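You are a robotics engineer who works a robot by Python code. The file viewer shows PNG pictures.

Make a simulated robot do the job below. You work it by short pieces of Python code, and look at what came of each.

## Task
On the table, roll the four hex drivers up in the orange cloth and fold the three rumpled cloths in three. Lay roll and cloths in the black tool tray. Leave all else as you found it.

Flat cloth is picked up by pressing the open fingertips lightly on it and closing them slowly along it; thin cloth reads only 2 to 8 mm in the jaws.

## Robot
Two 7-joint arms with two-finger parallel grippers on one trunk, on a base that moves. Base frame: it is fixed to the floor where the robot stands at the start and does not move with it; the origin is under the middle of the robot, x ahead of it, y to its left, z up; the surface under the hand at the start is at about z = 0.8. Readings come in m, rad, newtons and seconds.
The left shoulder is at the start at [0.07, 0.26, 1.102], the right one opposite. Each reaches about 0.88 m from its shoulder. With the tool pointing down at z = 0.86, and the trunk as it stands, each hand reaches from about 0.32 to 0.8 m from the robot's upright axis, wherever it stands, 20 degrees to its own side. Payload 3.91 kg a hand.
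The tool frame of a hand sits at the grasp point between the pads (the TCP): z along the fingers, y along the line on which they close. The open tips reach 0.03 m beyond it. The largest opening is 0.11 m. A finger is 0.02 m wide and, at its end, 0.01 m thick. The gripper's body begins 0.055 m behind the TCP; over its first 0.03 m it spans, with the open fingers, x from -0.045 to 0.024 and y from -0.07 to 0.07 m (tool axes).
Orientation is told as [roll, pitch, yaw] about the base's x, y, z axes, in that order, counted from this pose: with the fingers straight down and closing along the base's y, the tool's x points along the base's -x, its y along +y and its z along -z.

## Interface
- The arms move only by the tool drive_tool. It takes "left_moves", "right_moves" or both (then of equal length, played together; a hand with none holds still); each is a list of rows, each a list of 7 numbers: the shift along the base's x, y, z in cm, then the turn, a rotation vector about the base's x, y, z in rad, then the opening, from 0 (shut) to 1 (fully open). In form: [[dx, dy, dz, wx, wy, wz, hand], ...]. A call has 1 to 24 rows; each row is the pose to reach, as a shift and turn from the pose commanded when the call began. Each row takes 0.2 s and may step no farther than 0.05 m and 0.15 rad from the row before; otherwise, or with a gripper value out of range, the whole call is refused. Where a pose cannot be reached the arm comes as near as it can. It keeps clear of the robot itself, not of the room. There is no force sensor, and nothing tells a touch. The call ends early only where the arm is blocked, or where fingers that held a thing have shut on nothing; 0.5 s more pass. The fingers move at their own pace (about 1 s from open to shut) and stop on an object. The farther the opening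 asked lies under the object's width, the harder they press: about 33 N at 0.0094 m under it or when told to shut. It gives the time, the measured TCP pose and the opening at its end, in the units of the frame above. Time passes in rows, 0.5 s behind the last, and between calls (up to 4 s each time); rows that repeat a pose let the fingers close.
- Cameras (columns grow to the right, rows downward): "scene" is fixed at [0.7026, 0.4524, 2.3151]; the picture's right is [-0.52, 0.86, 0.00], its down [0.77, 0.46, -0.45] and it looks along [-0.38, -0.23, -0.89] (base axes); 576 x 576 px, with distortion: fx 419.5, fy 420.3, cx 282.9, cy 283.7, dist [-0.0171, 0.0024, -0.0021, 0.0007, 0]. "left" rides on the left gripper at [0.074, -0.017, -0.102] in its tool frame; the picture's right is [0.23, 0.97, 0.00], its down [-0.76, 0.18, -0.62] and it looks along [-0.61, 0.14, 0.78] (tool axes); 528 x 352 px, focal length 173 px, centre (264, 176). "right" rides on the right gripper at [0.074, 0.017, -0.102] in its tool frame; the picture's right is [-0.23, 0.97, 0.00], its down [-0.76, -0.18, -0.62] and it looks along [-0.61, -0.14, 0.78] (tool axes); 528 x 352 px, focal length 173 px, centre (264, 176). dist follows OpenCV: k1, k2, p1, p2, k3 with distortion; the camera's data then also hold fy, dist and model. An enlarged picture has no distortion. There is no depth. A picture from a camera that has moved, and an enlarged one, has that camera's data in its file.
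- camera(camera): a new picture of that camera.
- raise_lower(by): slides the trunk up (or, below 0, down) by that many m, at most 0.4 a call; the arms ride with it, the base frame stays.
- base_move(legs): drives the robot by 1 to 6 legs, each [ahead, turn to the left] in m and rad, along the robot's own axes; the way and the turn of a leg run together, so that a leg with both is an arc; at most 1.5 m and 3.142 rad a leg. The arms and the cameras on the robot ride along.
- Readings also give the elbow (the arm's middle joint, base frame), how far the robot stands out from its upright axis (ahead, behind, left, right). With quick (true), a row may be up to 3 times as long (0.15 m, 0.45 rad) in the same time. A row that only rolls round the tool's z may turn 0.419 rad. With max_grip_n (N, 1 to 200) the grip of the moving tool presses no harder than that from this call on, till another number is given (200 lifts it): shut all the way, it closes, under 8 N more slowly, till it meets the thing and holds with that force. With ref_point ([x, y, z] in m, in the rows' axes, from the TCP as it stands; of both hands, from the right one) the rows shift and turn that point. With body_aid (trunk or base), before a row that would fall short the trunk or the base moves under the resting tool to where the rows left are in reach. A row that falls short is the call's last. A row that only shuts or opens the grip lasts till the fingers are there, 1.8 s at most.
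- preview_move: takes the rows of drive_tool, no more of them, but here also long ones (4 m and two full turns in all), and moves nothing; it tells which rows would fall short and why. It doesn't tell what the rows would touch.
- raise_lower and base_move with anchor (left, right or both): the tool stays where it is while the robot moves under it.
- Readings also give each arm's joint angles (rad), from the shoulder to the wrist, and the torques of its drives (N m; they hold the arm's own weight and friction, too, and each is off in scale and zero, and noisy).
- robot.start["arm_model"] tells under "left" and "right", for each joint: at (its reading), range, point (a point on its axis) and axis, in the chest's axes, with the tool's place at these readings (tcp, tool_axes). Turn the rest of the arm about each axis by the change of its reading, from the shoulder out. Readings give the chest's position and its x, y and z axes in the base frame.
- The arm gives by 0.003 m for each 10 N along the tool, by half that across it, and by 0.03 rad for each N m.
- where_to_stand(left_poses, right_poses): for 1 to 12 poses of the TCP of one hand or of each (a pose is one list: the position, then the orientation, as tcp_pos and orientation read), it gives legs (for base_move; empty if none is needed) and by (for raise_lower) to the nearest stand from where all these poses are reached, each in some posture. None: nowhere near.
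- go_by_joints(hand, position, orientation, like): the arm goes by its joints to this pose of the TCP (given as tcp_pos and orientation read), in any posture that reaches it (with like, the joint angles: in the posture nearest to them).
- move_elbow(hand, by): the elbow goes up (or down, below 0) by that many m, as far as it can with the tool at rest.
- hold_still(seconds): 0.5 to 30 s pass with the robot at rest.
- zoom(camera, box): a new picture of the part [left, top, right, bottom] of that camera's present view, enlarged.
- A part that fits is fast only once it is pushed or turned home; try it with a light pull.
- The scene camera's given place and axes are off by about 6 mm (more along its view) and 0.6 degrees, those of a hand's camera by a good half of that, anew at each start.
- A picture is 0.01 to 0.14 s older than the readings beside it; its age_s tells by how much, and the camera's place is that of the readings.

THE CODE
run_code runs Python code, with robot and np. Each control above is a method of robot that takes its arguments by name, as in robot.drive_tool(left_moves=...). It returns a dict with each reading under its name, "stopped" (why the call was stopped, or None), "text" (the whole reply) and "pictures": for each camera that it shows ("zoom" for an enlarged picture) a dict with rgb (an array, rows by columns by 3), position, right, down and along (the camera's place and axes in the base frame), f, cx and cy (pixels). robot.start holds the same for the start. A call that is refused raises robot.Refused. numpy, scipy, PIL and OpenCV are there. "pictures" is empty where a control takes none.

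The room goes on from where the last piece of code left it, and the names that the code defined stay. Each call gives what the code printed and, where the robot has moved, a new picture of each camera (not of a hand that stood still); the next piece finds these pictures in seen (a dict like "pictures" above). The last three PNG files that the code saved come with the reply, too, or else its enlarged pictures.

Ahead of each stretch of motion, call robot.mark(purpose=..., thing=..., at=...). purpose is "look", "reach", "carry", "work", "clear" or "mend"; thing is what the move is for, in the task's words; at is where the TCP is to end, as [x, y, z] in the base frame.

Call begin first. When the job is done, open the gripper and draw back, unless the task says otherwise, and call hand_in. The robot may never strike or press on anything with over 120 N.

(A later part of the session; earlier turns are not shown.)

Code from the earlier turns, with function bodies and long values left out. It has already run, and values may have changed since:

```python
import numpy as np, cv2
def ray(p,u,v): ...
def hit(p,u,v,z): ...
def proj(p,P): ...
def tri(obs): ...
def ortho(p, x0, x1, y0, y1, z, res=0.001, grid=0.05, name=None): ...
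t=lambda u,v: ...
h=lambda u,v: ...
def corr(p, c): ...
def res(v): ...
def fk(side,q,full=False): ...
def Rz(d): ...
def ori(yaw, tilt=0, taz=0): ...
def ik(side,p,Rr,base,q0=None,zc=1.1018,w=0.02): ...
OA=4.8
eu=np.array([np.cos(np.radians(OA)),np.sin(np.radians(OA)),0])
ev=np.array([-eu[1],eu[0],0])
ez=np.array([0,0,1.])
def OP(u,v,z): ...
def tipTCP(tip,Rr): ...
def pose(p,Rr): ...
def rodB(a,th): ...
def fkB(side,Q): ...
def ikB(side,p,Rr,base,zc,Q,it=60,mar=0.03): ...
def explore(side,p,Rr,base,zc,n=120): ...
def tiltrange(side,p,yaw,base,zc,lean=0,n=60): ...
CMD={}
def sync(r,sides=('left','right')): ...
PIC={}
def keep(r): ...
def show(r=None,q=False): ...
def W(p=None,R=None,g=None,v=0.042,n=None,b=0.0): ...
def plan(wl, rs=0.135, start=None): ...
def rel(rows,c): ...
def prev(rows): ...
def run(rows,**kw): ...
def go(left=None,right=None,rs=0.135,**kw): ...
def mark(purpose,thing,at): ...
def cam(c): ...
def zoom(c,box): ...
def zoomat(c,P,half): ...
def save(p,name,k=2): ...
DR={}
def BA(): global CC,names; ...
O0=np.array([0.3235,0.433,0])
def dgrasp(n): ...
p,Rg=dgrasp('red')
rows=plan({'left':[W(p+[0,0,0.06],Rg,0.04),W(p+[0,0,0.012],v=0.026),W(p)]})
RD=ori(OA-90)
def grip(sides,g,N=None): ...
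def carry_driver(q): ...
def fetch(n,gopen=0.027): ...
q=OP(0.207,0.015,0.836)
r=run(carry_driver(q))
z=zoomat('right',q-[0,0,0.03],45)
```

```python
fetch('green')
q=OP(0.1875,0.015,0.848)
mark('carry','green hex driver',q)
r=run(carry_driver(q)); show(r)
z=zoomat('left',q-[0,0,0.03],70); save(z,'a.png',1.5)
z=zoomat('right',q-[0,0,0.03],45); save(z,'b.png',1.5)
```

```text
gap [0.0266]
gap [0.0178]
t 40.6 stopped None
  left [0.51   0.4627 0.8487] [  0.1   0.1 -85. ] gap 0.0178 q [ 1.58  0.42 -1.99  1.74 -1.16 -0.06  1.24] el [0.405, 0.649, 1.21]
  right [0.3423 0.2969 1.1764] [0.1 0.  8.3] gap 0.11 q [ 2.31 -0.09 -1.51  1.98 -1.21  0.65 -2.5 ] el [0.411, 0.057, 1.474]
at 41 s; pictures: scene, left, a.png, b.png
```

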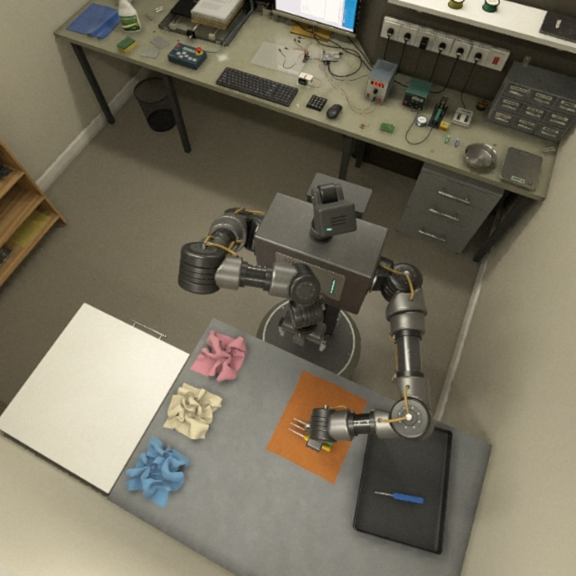

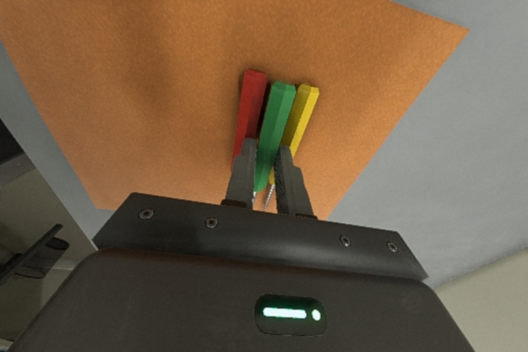

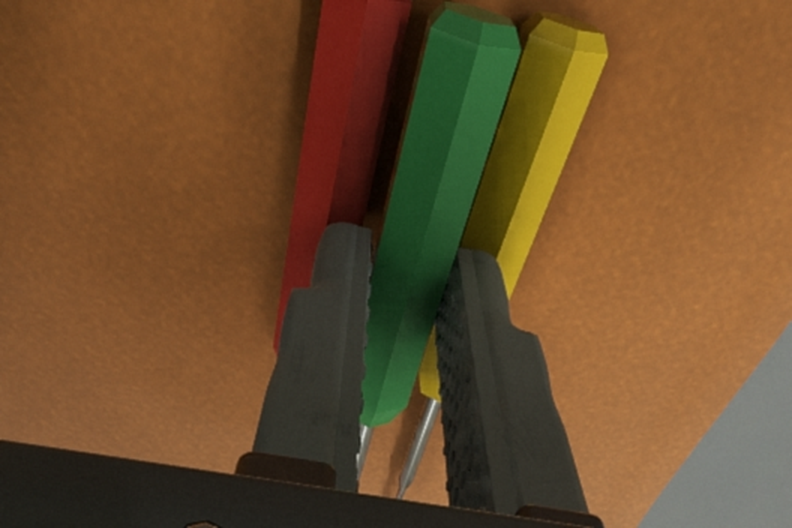

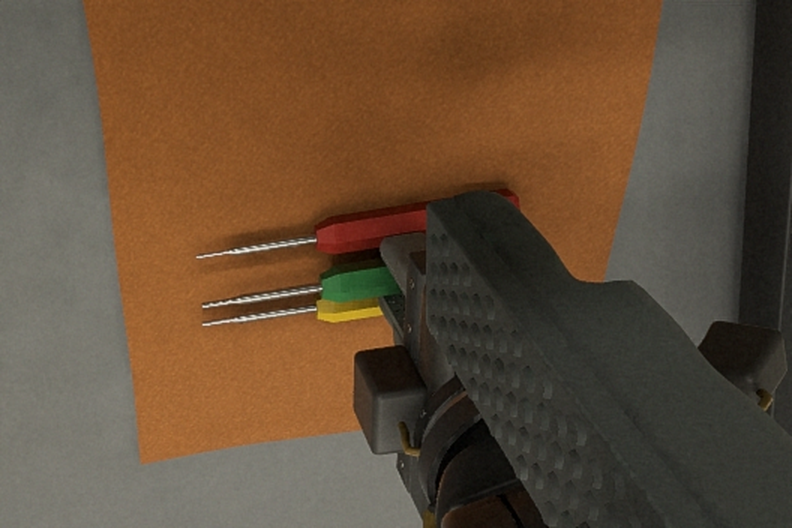

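```python
fetch('blue')
z=zoomat('right',OP(0.19,0,0.81),45); save(z,'b.png',1.5)
z=zoomat('scene',OP(0.19,0,0.81),48); ortho(z,0.44,0.66,0.32,0.6,0.81,res=0.0004,name='a.png');
```

```text
gap [0.0266]
gap [0.0178]
at 46 s; pictures: scene, left, b.png, a.png
```

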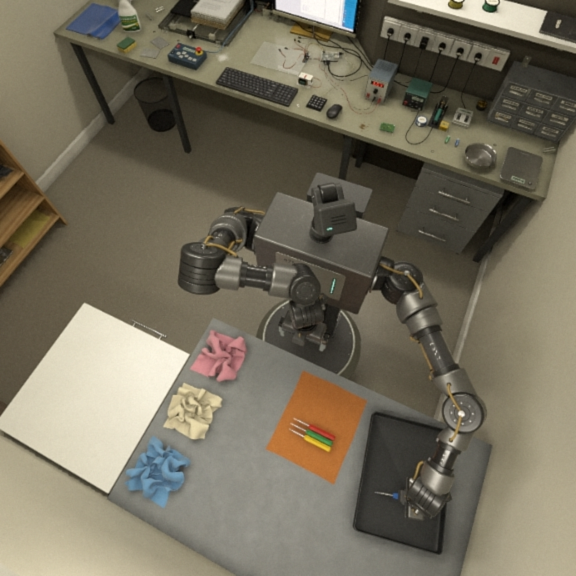

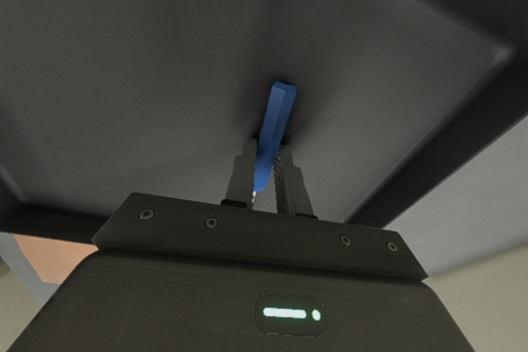

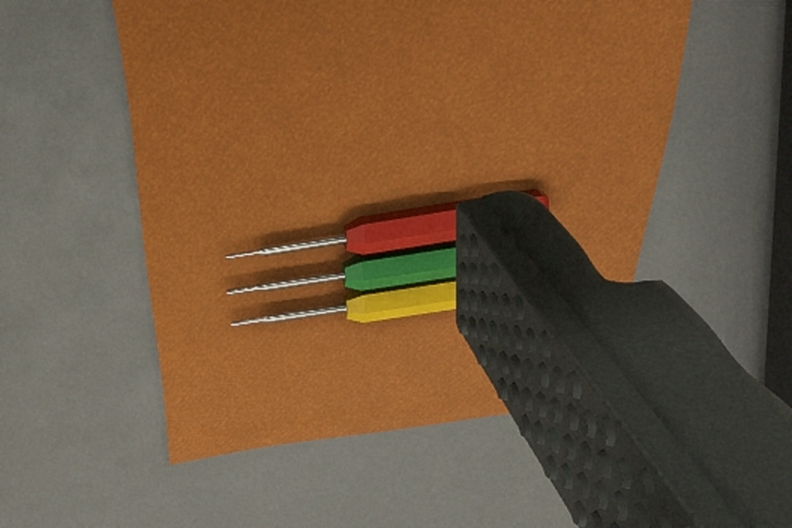

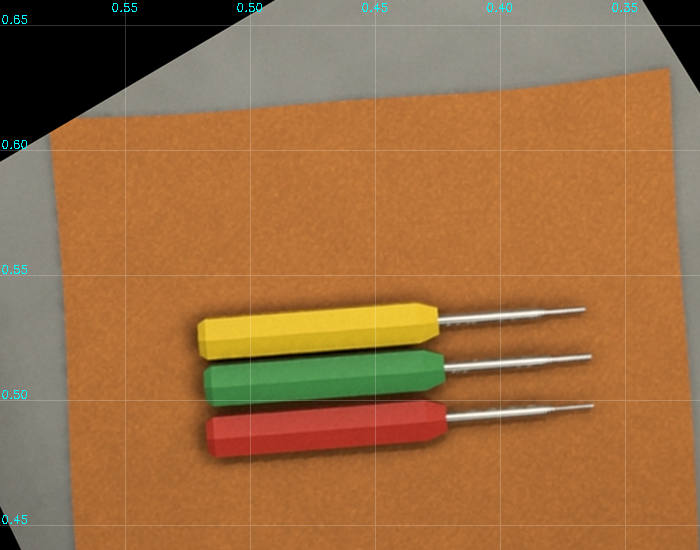

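```python
q=OP(0.197,0.015,0.8515)
mark('carry','blue hex driver',q)
r=run(carry_driver(q)); show(r)
z=zoomat('left',q-[0,0,0.03],70); save(z,'a.png',1.5)
base=(0.04,0.2,8.4)
for s,v in (('left',0.09),('right',-0.09)):
    for n,p,tl in (('grasp',OP(0.285,v,0.83),0),('grasp',OP(0.285,v,0.83),-15),('top',OP(0.23,v,0.89),15),('rel',OP(0.16,v,0.86),40)):
        for yw in (-85,95):
            print(s,n,tl,yw,explore(s,p,ori(yw,tl,OA),base,1.222,80).get('B'))
```

```text
t 49.4 stopped None
  left [0.5193 0.4638 0.8519] [  0.1   0.2 -85.1] gap 0.0178 q [ 1.57  0.42 -1.97  1.7  -1.17 -0.05  1.21] el [0.407, 0.646, 1.211]
  right [0.3423 0.2968 1.1764] [0.1 0.  8.3] gap 0.11 q [ 2.3  -0.09 -1.51  1.98 -1.21  0.65 -2.49] el [0.412, 0.058, 1.475]
left grasp 0 -85 (np.float64(0.28), [1.49, 0.42, -1.91, 1.2, -1.19, 0.06, 0.74], [0.4, 0.65, 1.18])
left grasp 0 95 (np.float64(0.32), [1.51, 0.41, -1.98, 1.21, -1.15, 0.1, -2.37], [0.41, 0.64, 1.19])
left grasp -15 -85 (np.float64(0.23), [1.53, -0.17, 2.32, 0.8, 1.17, 0.65, 2.4], [0.45, 0.48, 1.19])
left grasp -15 95 (np.float64(0.23), [1.54, 0.15, -2.34, 0.8, -1.18, 0.65, -2.51], [0.44, 0.56, 1.19])
left top 15 -85 (np.float64(0.38), [1.65, 0.65, -1.98, 1.84, -1.08, -0.27, 1.09], [0.36, 0.72, 1.23])
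left top 15 95 (np.float64(0.46), [1.71, 0.62, -2.08, 1.84, -1.01, -0.24, -2.02], [0.36, 0.71, 1.25])
left rel 40 -85 (np.float64(0.28), [0.92, 0.88, -1.29, 2.23, -1.17, -1.09, 0.9], [0.24, 0.77, 1.07])
left rel 40 95 (np.float64(0.28), [0.92, 0.88, -1.3, 2.23, -1.16, -1.09, -2.24], [0.24, 0.77, 1.07])
right grasp 0 -85 None
right grasp 0 95 None
right grasp -15 -85 None
right grasp -15 95 None
right top 15 -85 (np.float64(0.13), [1.59, -0.28, -1.91, 1.22, -1.25, -0.13, -1.57], [0.48, 0.13, 1.22])
right top 15 95 (np.float64(0.14), [1.56, -0.27, -1.85, 1.2, -1.3, -0.18, 1.54], [0.48, 0.13, 1.21])
right rel 40 -85 (np.float64(0.16), [0.77, -0.06, -1.49, 1.7, 0.28, -1.82, 2.84], [0.4, 0.04, 0.95])
right rel 40 95 (np.float64(0.19), [0.77, -0.06, -1.5, 1.7, 0.29, -1.82, -0.31], [0.4, 0.04, 0.95])
at 49 s; pictures: scene, left, a.png
```

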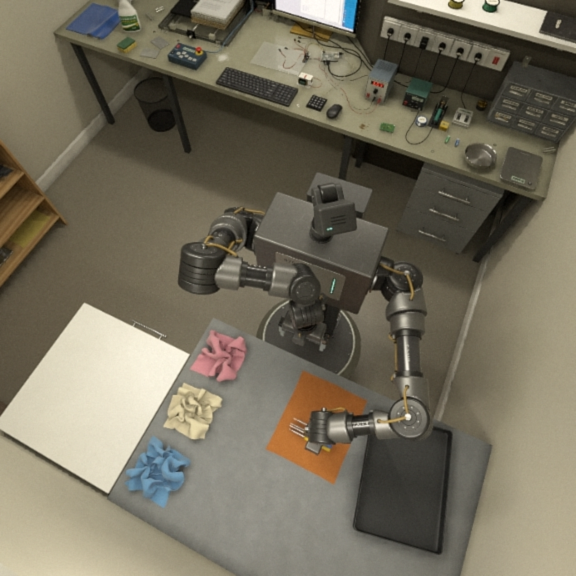

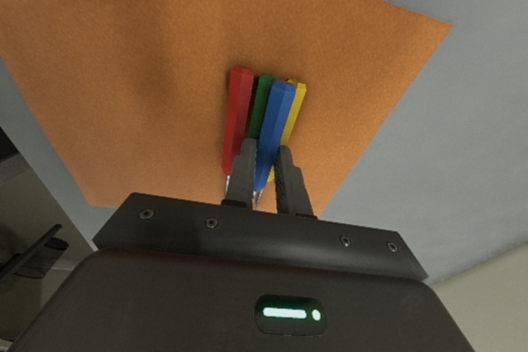

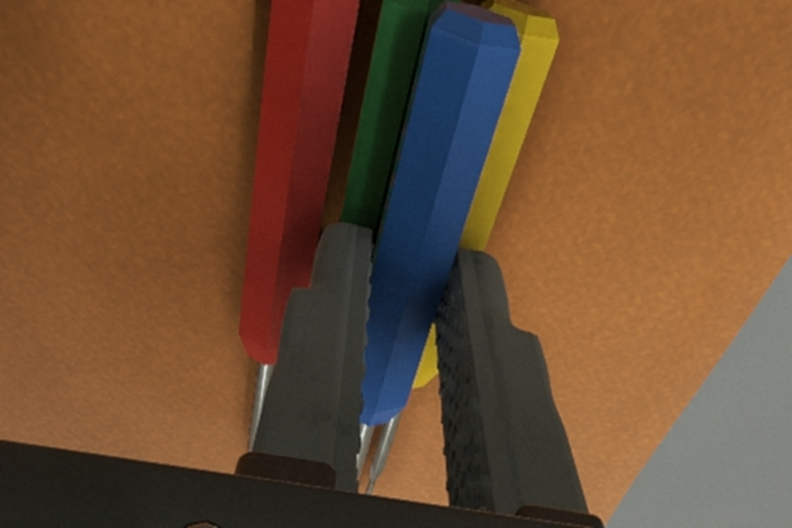

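```python
for base,zc in (((0.04,0.2,8.4),1.222),((0.04,0.2,8.4),1.16),((0.04,0.2,18),1.222),((0.08,0.21,14),1.222),((0.09,0.21,8.4),1.222)):
    print(base,zc)
    for s,v in (('right',-0.09),('left',0.09)):
        for ln in ((0,12) if s=='right' else (0,)):
            print('  ',s,ln,explore(s,OP(0.288,v,0.83),ori(-85,ln,OA+90),base,zc,80).get('B'))
    print('   roll',[tiltrange('left',OP(u,.015,.83),-85,base,zc,0) for u in (0.11,0.15,0.19)])
```

```text
(0.04, 0.2, 8.4) 1.222
   right 0 None
   right 12 (np.float64(0.11), [1.46, -0.29, -2.06, 0.71, -0.97, 0.35, -1.94], [0.47, 0.14, 1.17])
   left 0 (np.float64(0.26), [1.48, 0.41, -1.89, 1.17, -1.2, 0.06, 0.72], [0.4, 0.64, 1.18])
   roll [[-50, 30], [-40, 70], [-30, 70]]
(0.04, 0.2, 8.4) 1.16
   right 0 None
   right 12 (np.float64(0.16), [1.51, -0.24, -1.78, 0.76, -1.2, 0.19, -2.04], [0.49, 0.12, 1.13])
   left 0 (np.float64(0.36), [1.73, 0.39, -2.21, 1.34, -1.04, 0.27, 0.92], [0.41, 0.64, 1.2])
   roll [[-50, 30], [-40, 40], [-30, 70]]
(0.04, 0.2, 18) 1.222
   right 0 (np.float64(0.24), [1.47, -0.16, -2.0, 0.81, -1.2, 0.21, -1.88], [0.51, 0.17, 1.17])
   right 12 (np.float64(0.38), [1.42, 0.04, -1.81, 1.05, -1.08, 0.05, -1.88], [0.54, 0.1, 1.16])
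   left 0 (np.float64(0.35), [1.51, 0.08, -2.1, 0.88, -1.11, 0.28, 0.65], [0.38, 0.59, 1.18])
   roll [[-40, 70], [-30, 70], [-20, 80]]
(0.08, 0.21, 14) 1.222
   right 0 (np.float64(0.21), [1.45, -0.18, -1.9, 0.94, -1.25, 0.08, -1.83], [0.54, 0.16, 1.17])
   right 12 (np.float64(0.39), [1.46, -0.01, -1.9, 1.2, -1.02, 0.05, -1.74], [0.57, 0.1, 1.17])
   left 0 (np.float64(0.35), [1.54, 0.32, -2.02, 1.29, -1.12, 0.09, 0.85], [0.42, 0.66, 1.2])
   roll [[-50, 30], [-40, 70], [-40, 70]]
(0.09, 0.21, 8.4) 1.222
   right 0 (np.float64(0.06), [1.36, -0.35, -1.72, 0.67, -1.37, -0.06, -2.06], [0.51, 0.17, 1.15])
   right 12 (np.float64(0.26), [1.36, -0.14, -1.71, 1.02, -1.17, -0.05, -1.94], [0.54, 0.1, 1.14])
   left 0 (np.float64(0.35), [1.54, 0.5, -2.01, 1.48, -1.12, 0.01, 0.94], [0.44, 0.68, 1.2])
   roll [[-60, 30], [-50, 30], [-40, 70]]
at 49 s; pictures: none, as the robot has not moved
```

```python
q=CMD['left'][0]
mark('clear','blue hex driver',q+[0,0,0.06])
grip(['left'],0.028)
go(left=[W(q+[0,0,0.015],n=1),W(q+[0.01,0,0.06],v=0.03)])
gl=OP(0.277,0.087,0.8285); gr=OP(0.277,-0.087,0.8285)
mark('reach','orange cloth',gl)
r=robot.base_move(legs=[[0.042,0.098]]); keep(r); sync(r); print(r['robot x, y, heading'])
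rows=plan({'left':[W(gl+[-0.01,0,0.05],RD,0.03),W(gl+[0,0,0.014],v=0.02)],'right':[W(gr+[-0.02,-0.01,0.06],RD,0.03),W(gr+[0,0,0.014],v=0.025)]})
pv=prev(rows)
```

```text
gap [0.0277]
[0.0821, 0.209, 0.241]
rows 16 | every row is in reach
at 53 s; pictures: scene, right, left
```

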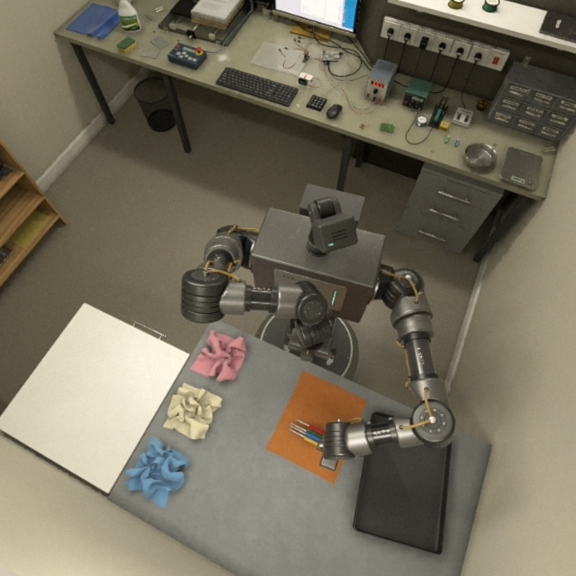

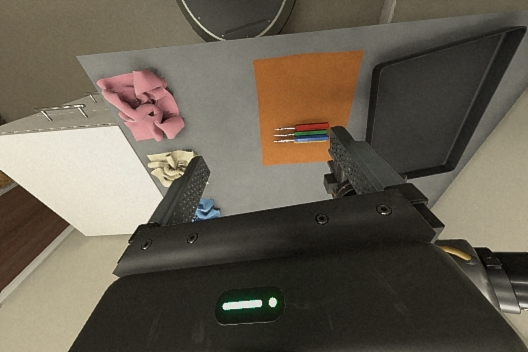

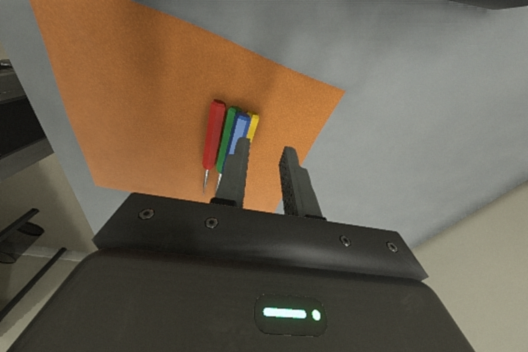

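```python
r=run(rows); show(r)
def tq(r,s): return np.array(r[s+'_joint torques'])
T0={s:tq(r,s) for s in ('left','right')}
def fz(r,s,T0):
    # rough outside force on the tool from the change of drive torques
    T,A,P,Ax=fkB(s,np.array([r[s+'_joint angles']])); J=np.cross(Ax,T[:,None]-P)[0]
    return np.round(Rz(np.degrees(r['robot x, y, heading'][2])).apply(-np.linalg.lstsq(J,tq(r,s)-T0[s],rcond=None)[0]),1)
r=go(left=[W(gl+[0,0,0.004]),W(gl)],right=[W(gr+[0,0,0.004]),W(gr)]); show(r)
print([fz(r,s,T0) for s in ('left','right')])
save(zoomat('left',gl-[0,0,0.03],55),'a.png',1.5); save(zoomat('right',gr-[0,0,0.03],55),'b.png',1.5)
```

```text
t 56.9 stopped None
  left [0.5922 0.5436 0.8415] [ -0.2   0.1 -85.2] gap 0.0307 q [ 1.57  0.34 -2.03  1.38 -1.13  0.08  0.9 ] el [0.417, 0.664, 1.206]
  right [0.6076 0.3706 0.8419] [ -0.2   0.  -85.4] gap 0.0301 q [ 1.55 -0.2  -2.06  1.07 -1.13  0.21 -1.66] el [0.54, 0.161, 1.198]
t 57.9 stopped None
  left [0.5933 0.5435 0.8314] [  0.1   0.1 -85.1] gap 0.0278 q [ 1.55  0.34 -2.03  1.36 -1.11  0.07  0.89] el [0.418, 0.662, 1.199]
  right [0.6073 0.3708 0.8315] [  0.    0.1 -85.4] gap 0.0301 q [ 1.53 -0.21 -2.07  1.05 -1.11  0.2  -1.66] el [0.539, 0.163, 1.19]
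[array([0.8, 1. , 7.5]), array([-0.3,  1. ,  6.1])]
at 58 s; pictures: scene, right, left, a.png, b.png
```

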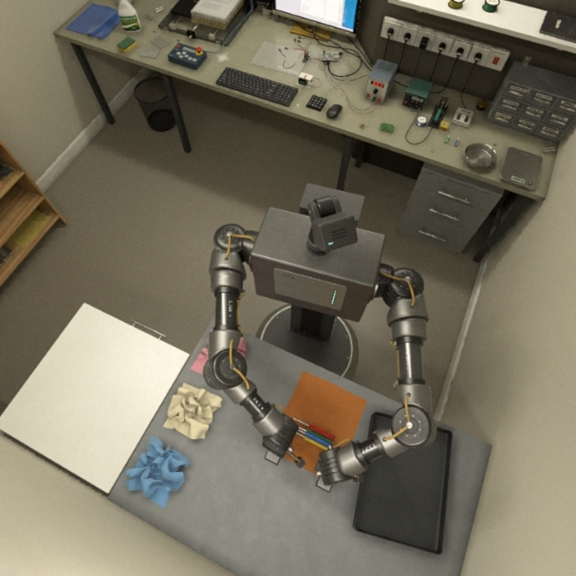

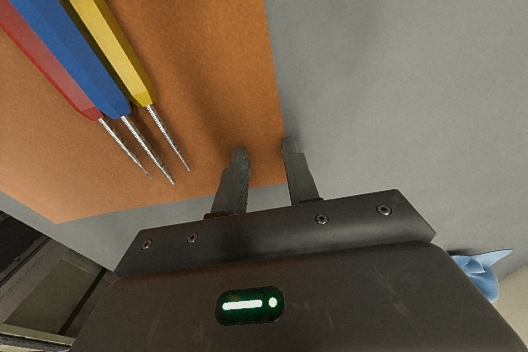

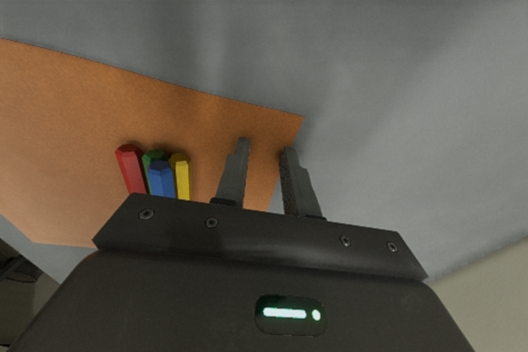

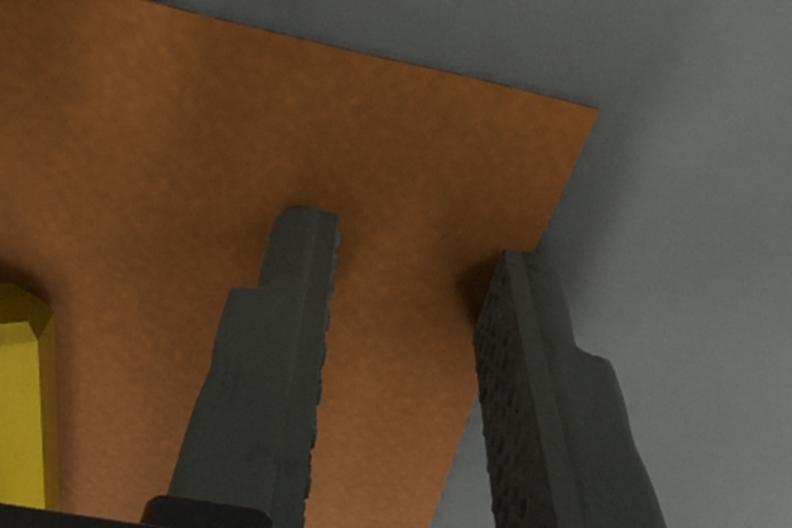

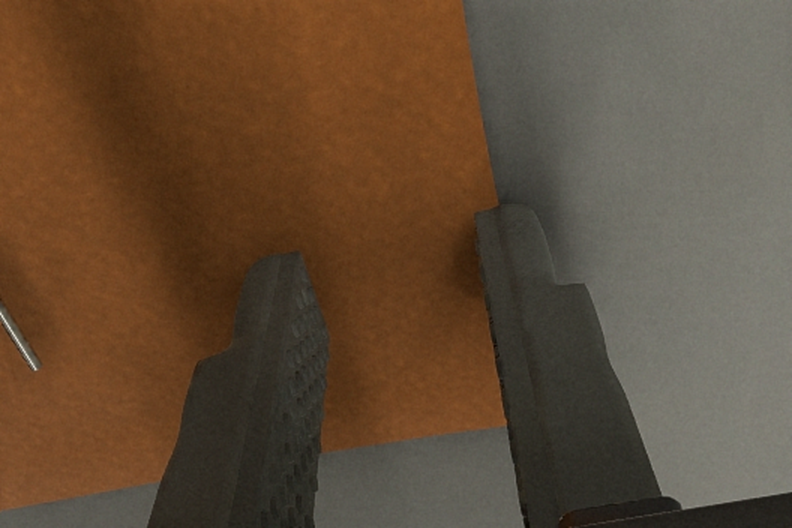

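```python
mark('work','orange cloth',gl-0.011*eu)
r=go(left=[W(gl-0.011*eu+[0,0,0.0005],g=0.0,n=5)],right=[W(gr-0.011*eu+[0,0,0.0005],g=0.0,n=5)],max_grip_n=25); show(r)
save(zoomat('left',gl-[0,0,0.03],55),'a.png',1.5); save(zoomat('right',gr-[0,0,0.03],55),'b.png',1.5)
```

```text
t 59.3 stopped None
  left [0.5848 0.542  0.8314] [  0.8  -0.2 -85.1] gap 0.0022 q [ 1.55  0.36 -2.02  1.43 -1.11  0.04  0.92] el [0.412, 0.671, 1.199]
  right [0.5991 0.3695 0.8314] [  0.7   0.2 -85.5] gap 0.0022 q [ 1.53 -0.19 -2.05  1.11 -1.12  0.16 -1.62] el [0.542, 0.158, 1.192]
at 59 s; pictures: scene, right, left, a.png, b.png
```

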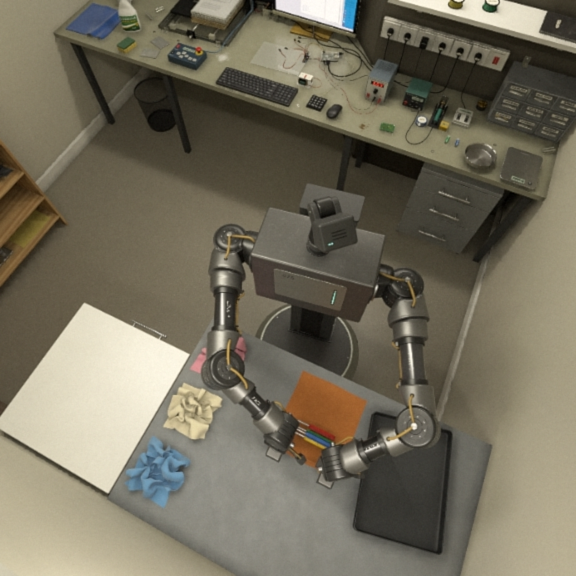

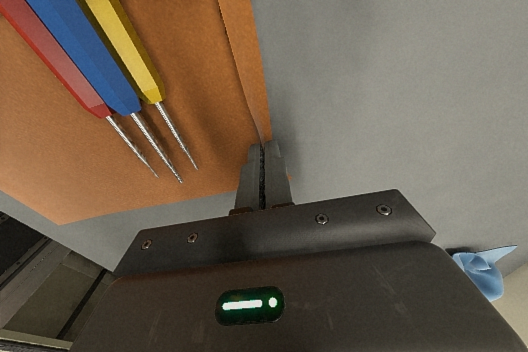

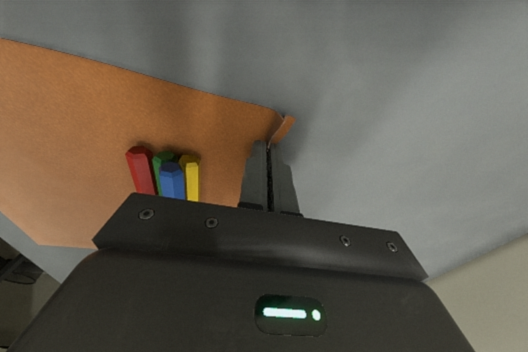

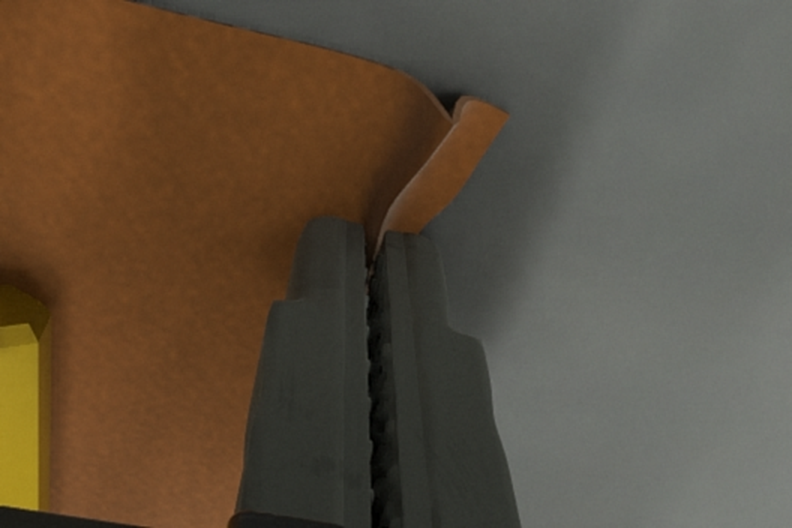

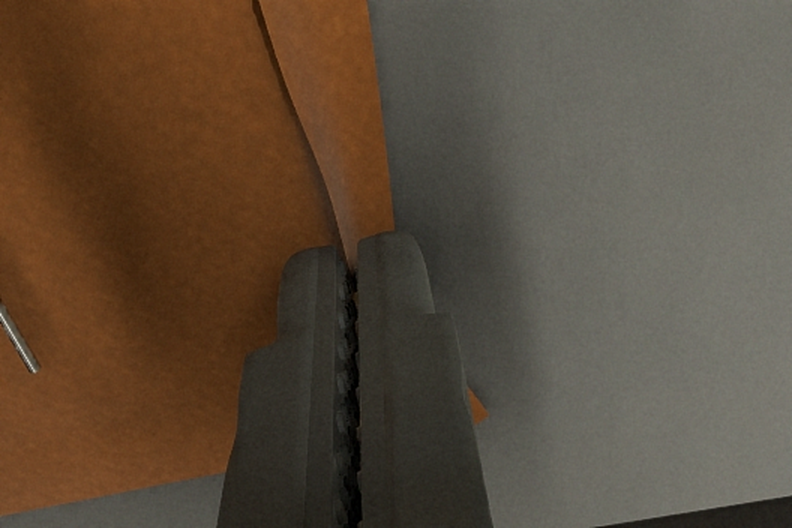

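```python
ZS=0.802
def flapW(path,vs):
    out={}
    for s,v in vs.items():
        out[s]=[]
        for u,z,tl in path:
            Rr=ori(OA-90,tl,OA); out[s].append(W(tipTCP(OP(u,v,ZS+z),Rr),Rr,v=0.02))
    return out
VS={'left':0.087,'right':-0.087}
rows=plan(flapW([(0.265,0.014,2),(0.257,0.03,7),(0.24,0.047,14),(0.218,0.056,20),(0.205,0.064,25)],VS))
prev(rows)
mark('work','orange cloth',rows['left'][-1][0])
r=run(rows); show(r)
save(zoomat('left',OP(0.2,0.087,0.83),80),'a.png',1.5); save(zoomat('right',OP(0.2,-0.06,0.83),80),'b.png',1.5)
save(zoomat('scene',OP(0.19,0,0.81),48),'c.png',1.3)
```

```text
rows 7 | every row is in reach
t 61.9 stopped None
  left [0.5081 0.5365 0.8926] [ 24.7  -0.2 -85.1] gap 0.0022 q [ 1.65  0.6  -2.02  2.16 -1.08 -0.58  1.31] el [0.357, 0.743, 1.23]
  right [0.5225 0.3631 0.8927] [ 24.8   0.1 -85.2] gap 0.0022 q [ 1.71 -0.28 -2.04  1.73 -1.29 -0.3  -0.95] el [0.523, 0.187, 1.255]
at 62 s; pictures: scene, right, left, a.png, b.png, c.png
```

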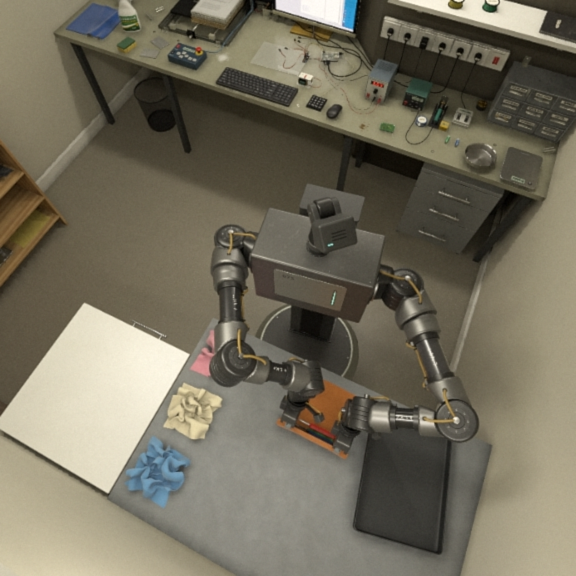

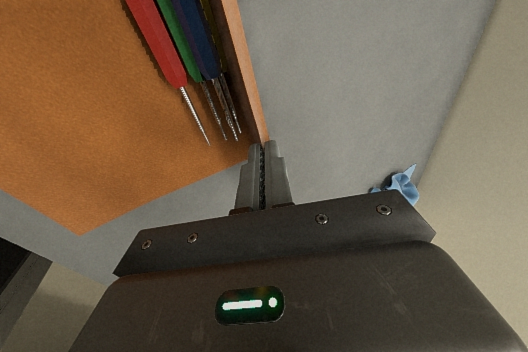

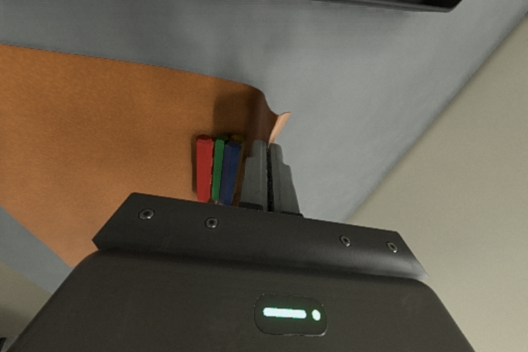

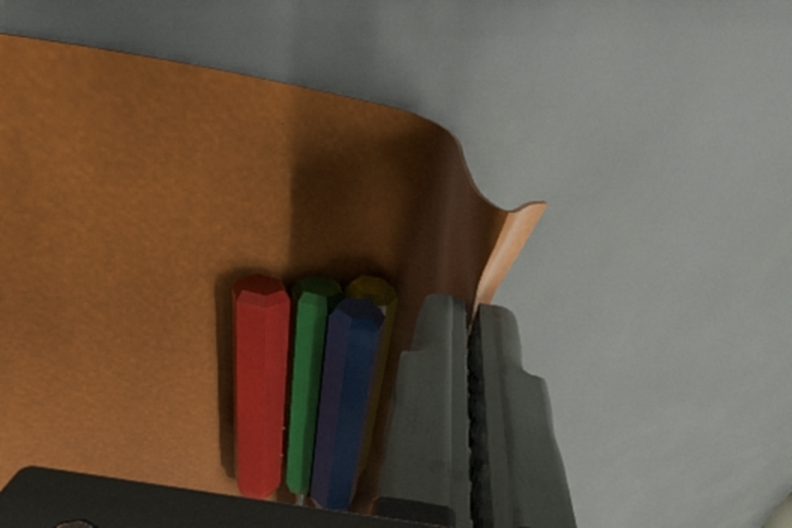

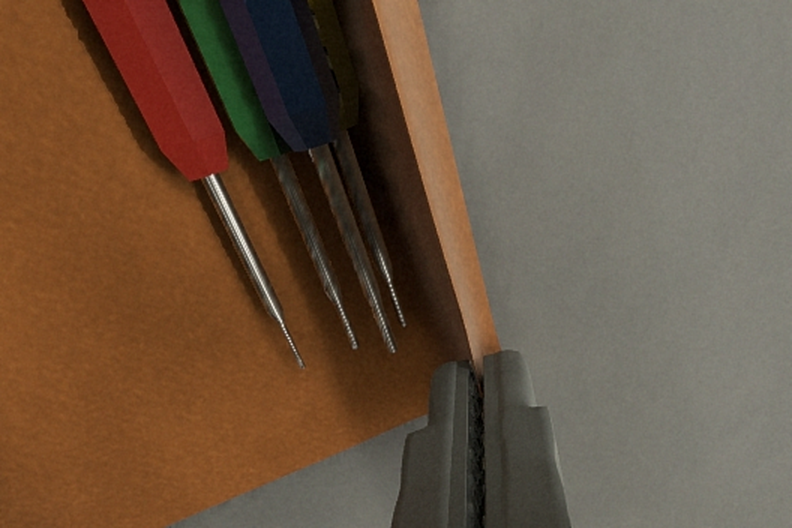

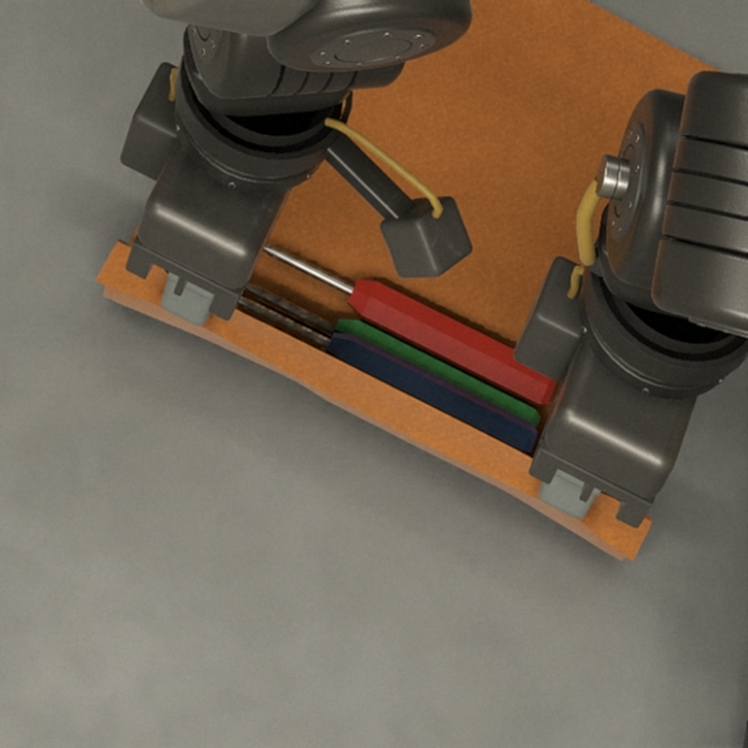

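```python
rows=plan(flapW([(0.196,0.073,28),(0.183,0.079,32)],VS))
mark('work','orange cloth',rows['left'][-1][0])
r=run(rows); show(r)
save(zoomat('left',OP(0.19,0.087,0.83),70),'a.png',1.5); save(zoomat('right',OP(0.19,-0.06,0.83),80),'b.png',1.5)
save(zoomat('scene',OP(0.19,0,0.81),48),'c.png',1.3)
```

```text
t 62.8 stopped None
  left [0.4838 0.5338 0.9064] [ 31.7   0.  -85.1] gap 0.0022 q [ 1.66  0.61 -2.06  2.33 -1.14 -0.79  1.47] el [0.357, 0.744, 1.233]
  right [0.4981 0.3609 0.9057] [ 32.    0.1 -85.2] gap 0.0022 q [ 1.79 -0.41 -2.1   1.84 -1.34 -0.35 -0.71] el [0.491, 0.224, 1.277]
at 66 s; pictures: scene, right, left, a.png, b.png, c.png
```

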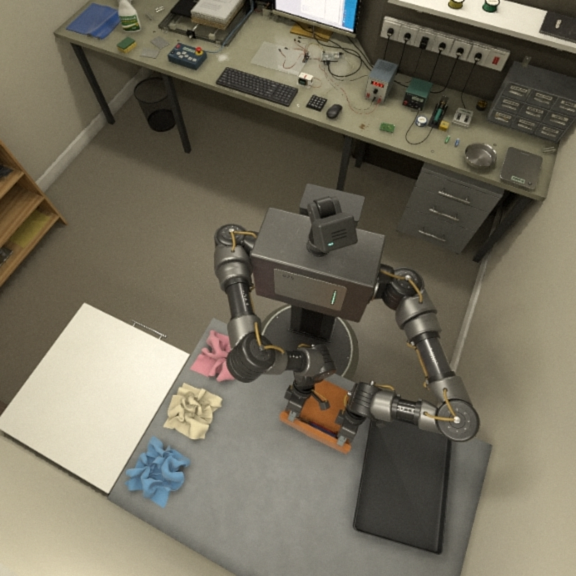

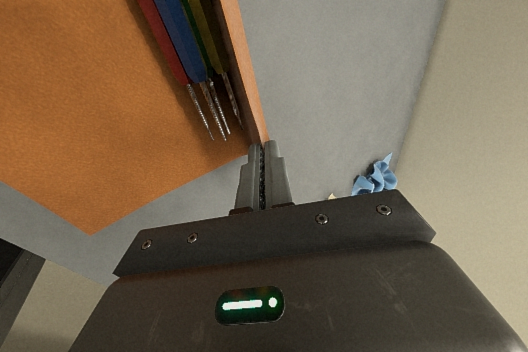

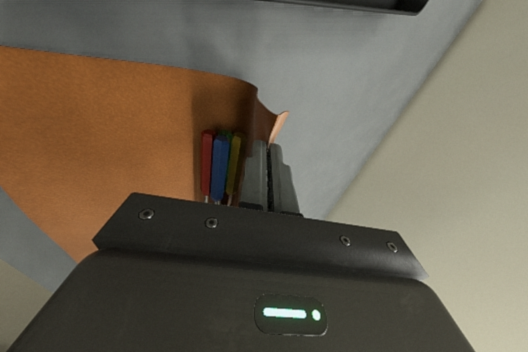

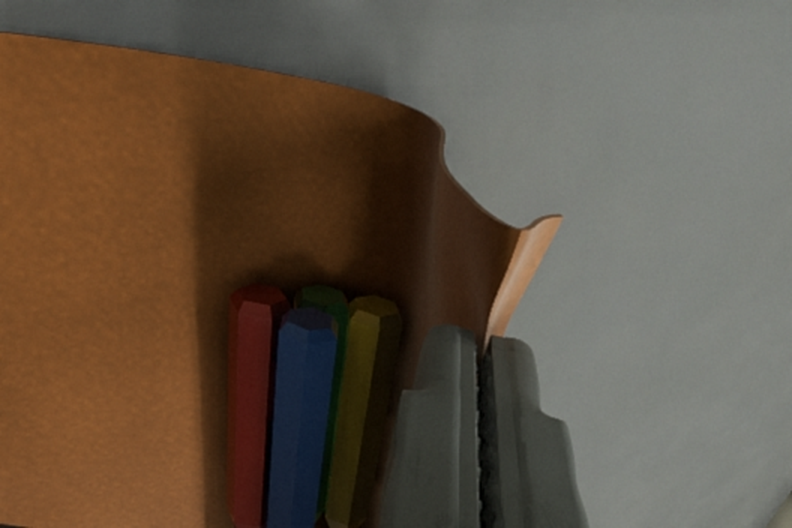

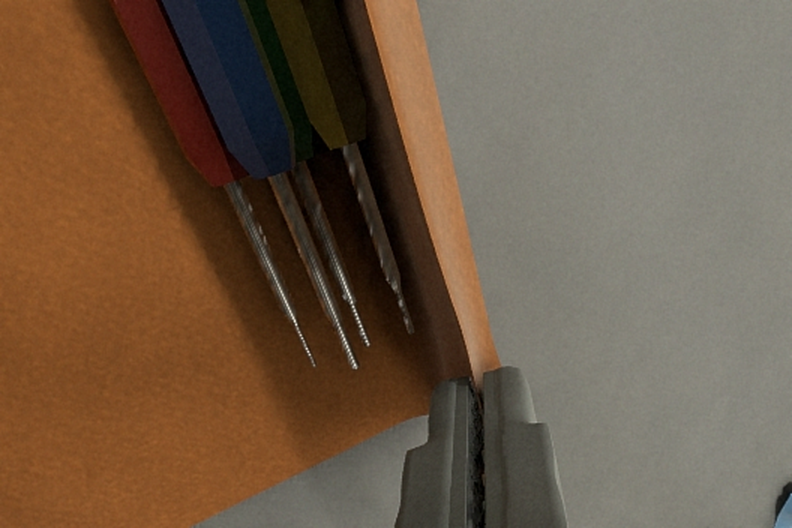

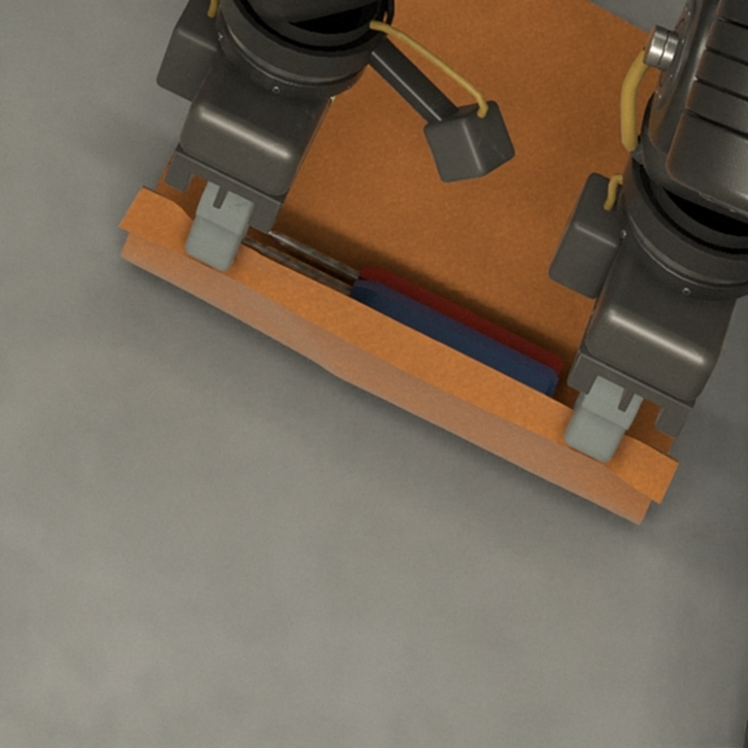

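```python
def uv(P): d=np.array(P)-O0; return np.round([d@eu,d@ev,d[2]-ZS],4)
zl_=zoomat('left',OP(0.19,0.087,0.83),70); zr_=zoomat('right',OP(0.19,-0.06,0.83),80)
s15=lambda u,v:((u+.5)/1.5-.5,(v+.5)/1.5-.5)
for n,a in dict(red=(258,294),green=(322,292),blue=(308,318),yellow=(374,303)).items():
    o,d=ray(zl_,*s15(*a)); k=(0.069-(o-O0)@ev)/(d@ev); print(n,uv(o+k*d))
for n,a in dict(red=(314,366),green=(368,346),blue=(356,369),yellow=(411,332)).items():
    o,d=ray(zr_,*s15(*a)); k=(-0.085-(o-O0)@ev)/(d@ev); print(n,uv(o+k*d))
rows=plan(flapW([(0.168,0.071,30),(0.153,0.058,28),(0.144,0.042,28)],VS)); prev(rows);
```

```text
red [0.1582 0.069  0.0071]
green [0.1777 0.069  0.0075]
blue [0.1675 0.069  0.0223]
yellow [0.1913 0.069  0.0158]
red [ 0.1563 -0.085   0.0087]
green [ 0.1756 -0.085   0.0127]
blue [ 0.1656 -0.085   0.0261]
yellow [ 0.1905 -0.085   0.0176]
rows 3 | every row is in reach
at 68 s; pictures: scene, 094_zoom.png, 096_zoom.png
```

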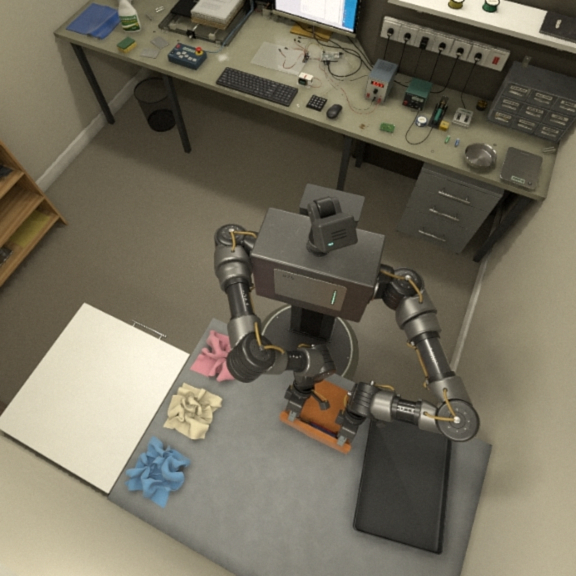

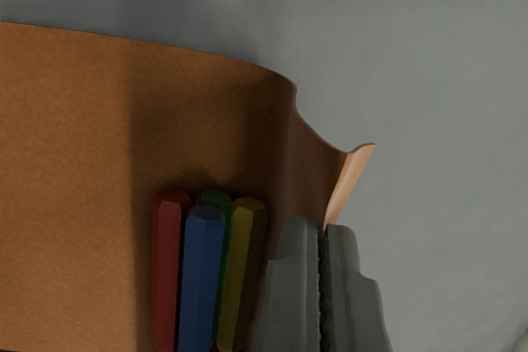

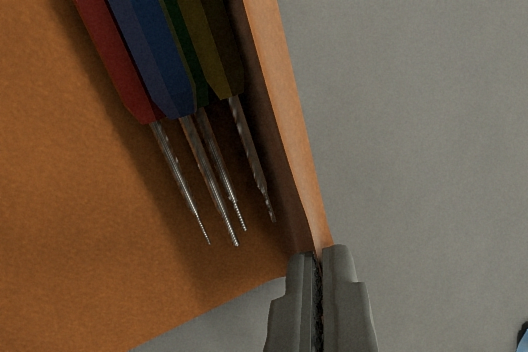

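```python
mark('work','orange cloth',rows['left'][-1][0])
r=run(rows)
mark('clear','orange cloth',rows['left'][-1][0])
r=grip(['left','right'],0.036); show(r)
save(zoomat('left',OP(0.16,0.087,0.83),70),'a.png',1.5); save(zoomat('right',OP(0.16,-0.06,0.83),80),'b.png',1.5)
save(zoomat('scene',OP(0.17,0,0.81),48),'c.png',1.3)
```

```text
gap [0.0361, 0.0361]
t 70.6 stopped None
  left [0.4467 0.5319 0.8697] [ 28.1   0.  -85.2] gap 0.0361 q [ 1.57  0.6  -2.1   2.35 -1.13 -0.86  1.49] el [0.357, 0.744, 1.204]
  right [0.4609 0.3578 0.8699] [ 27.9   0.1 -85.1] gap 0.0361 q [ 1.62 -0.41 -2.06  1.83 -1.44 -0.41 -0.69] el [0.496, 0.224, 1.224]
at 71 s; pictures: scene, right, left, a.png, b.png, c.png
```

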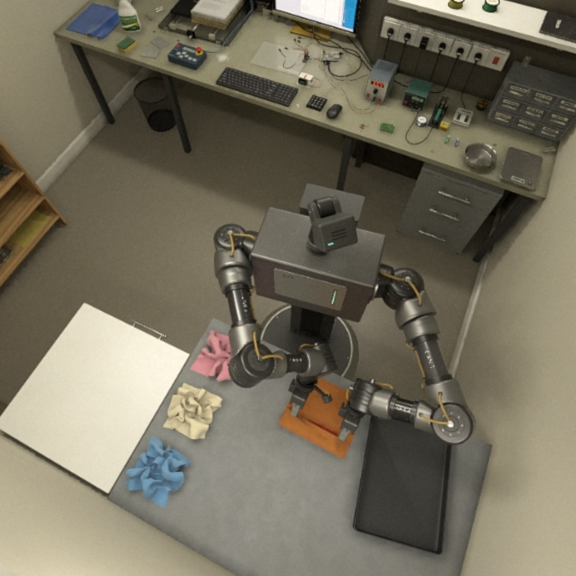

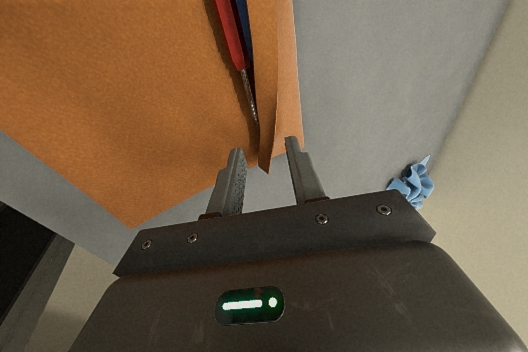

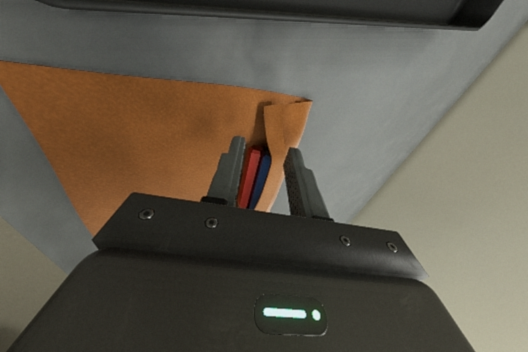

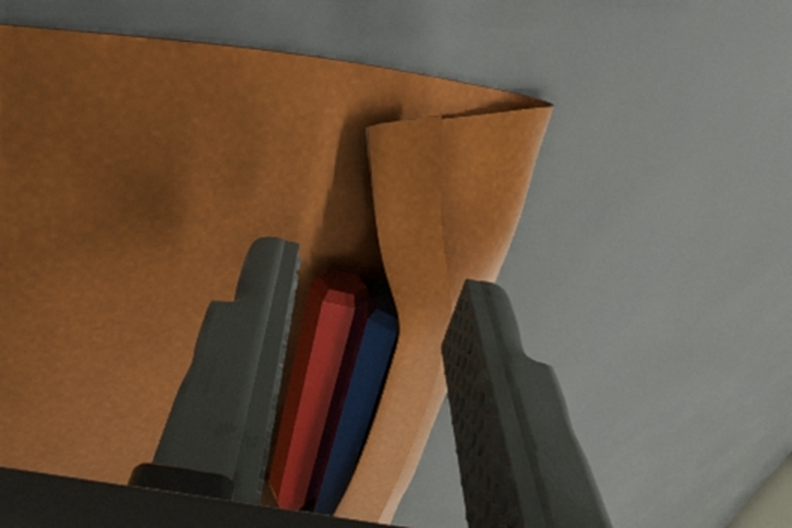

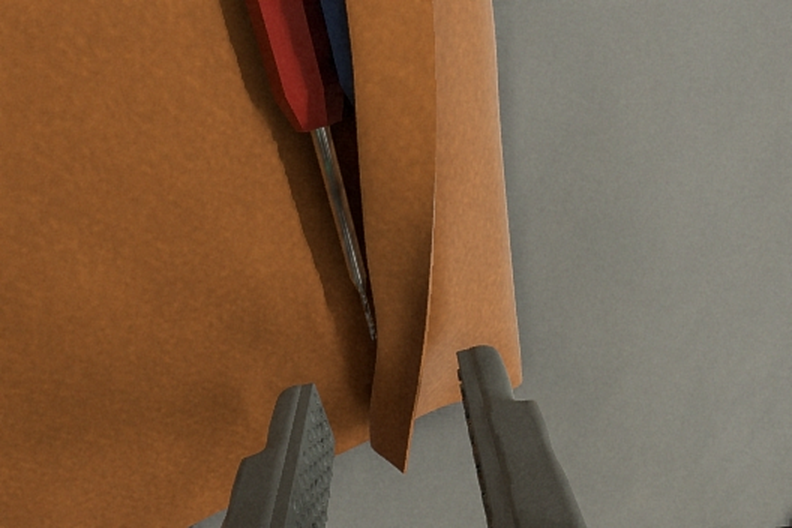

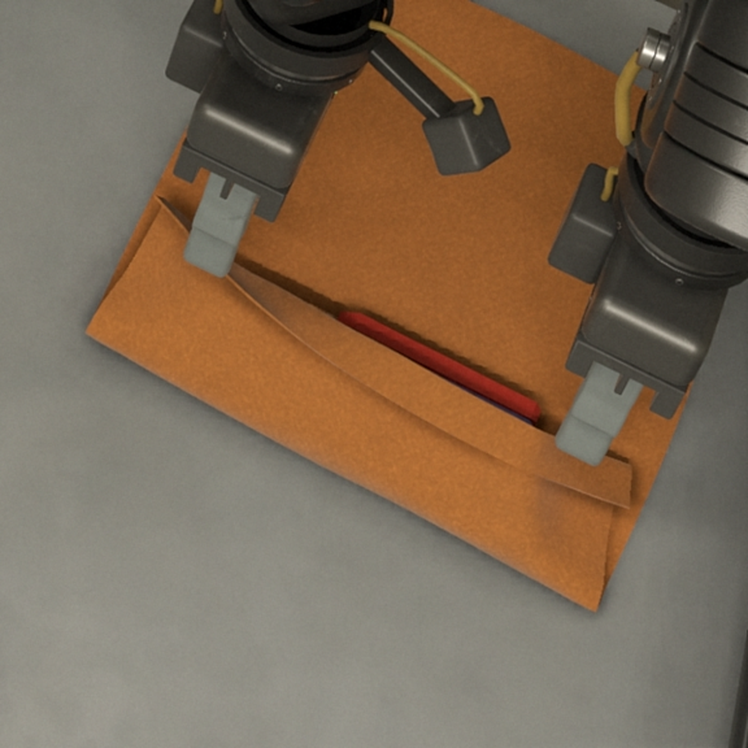

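```python
def orthoUV(p,u0,u1,v0,v1,z,res=0.0004,grid=0.02,name=None):
    q=dict(p); M=np.stack([eu,ev,ez])
    q['position']=M@(np.array(p['position'])-O0)
    for k in ('right','down','along'): q[k]=M@np.array(p[k])
    return ortho(q,u0,u1,v0,v1,z,res,grid,name)
orthoUV(zoomat('scene',OP(0.15,0,0.81),52),-0.03,0.27,-0.15,0.15,0.815,0.0003,name='a.png')
orthoUV(cam('left'),0.08,0.27,-0.02,0.15,0.812,0.00025,name='b.png')
orthoUV(cam('right'),0.08,0.27,-0.15,0.08,0.812,0.0003,name='c.png');
```

```text
at 71 s; pictures: a.png, b.png, c.png
```

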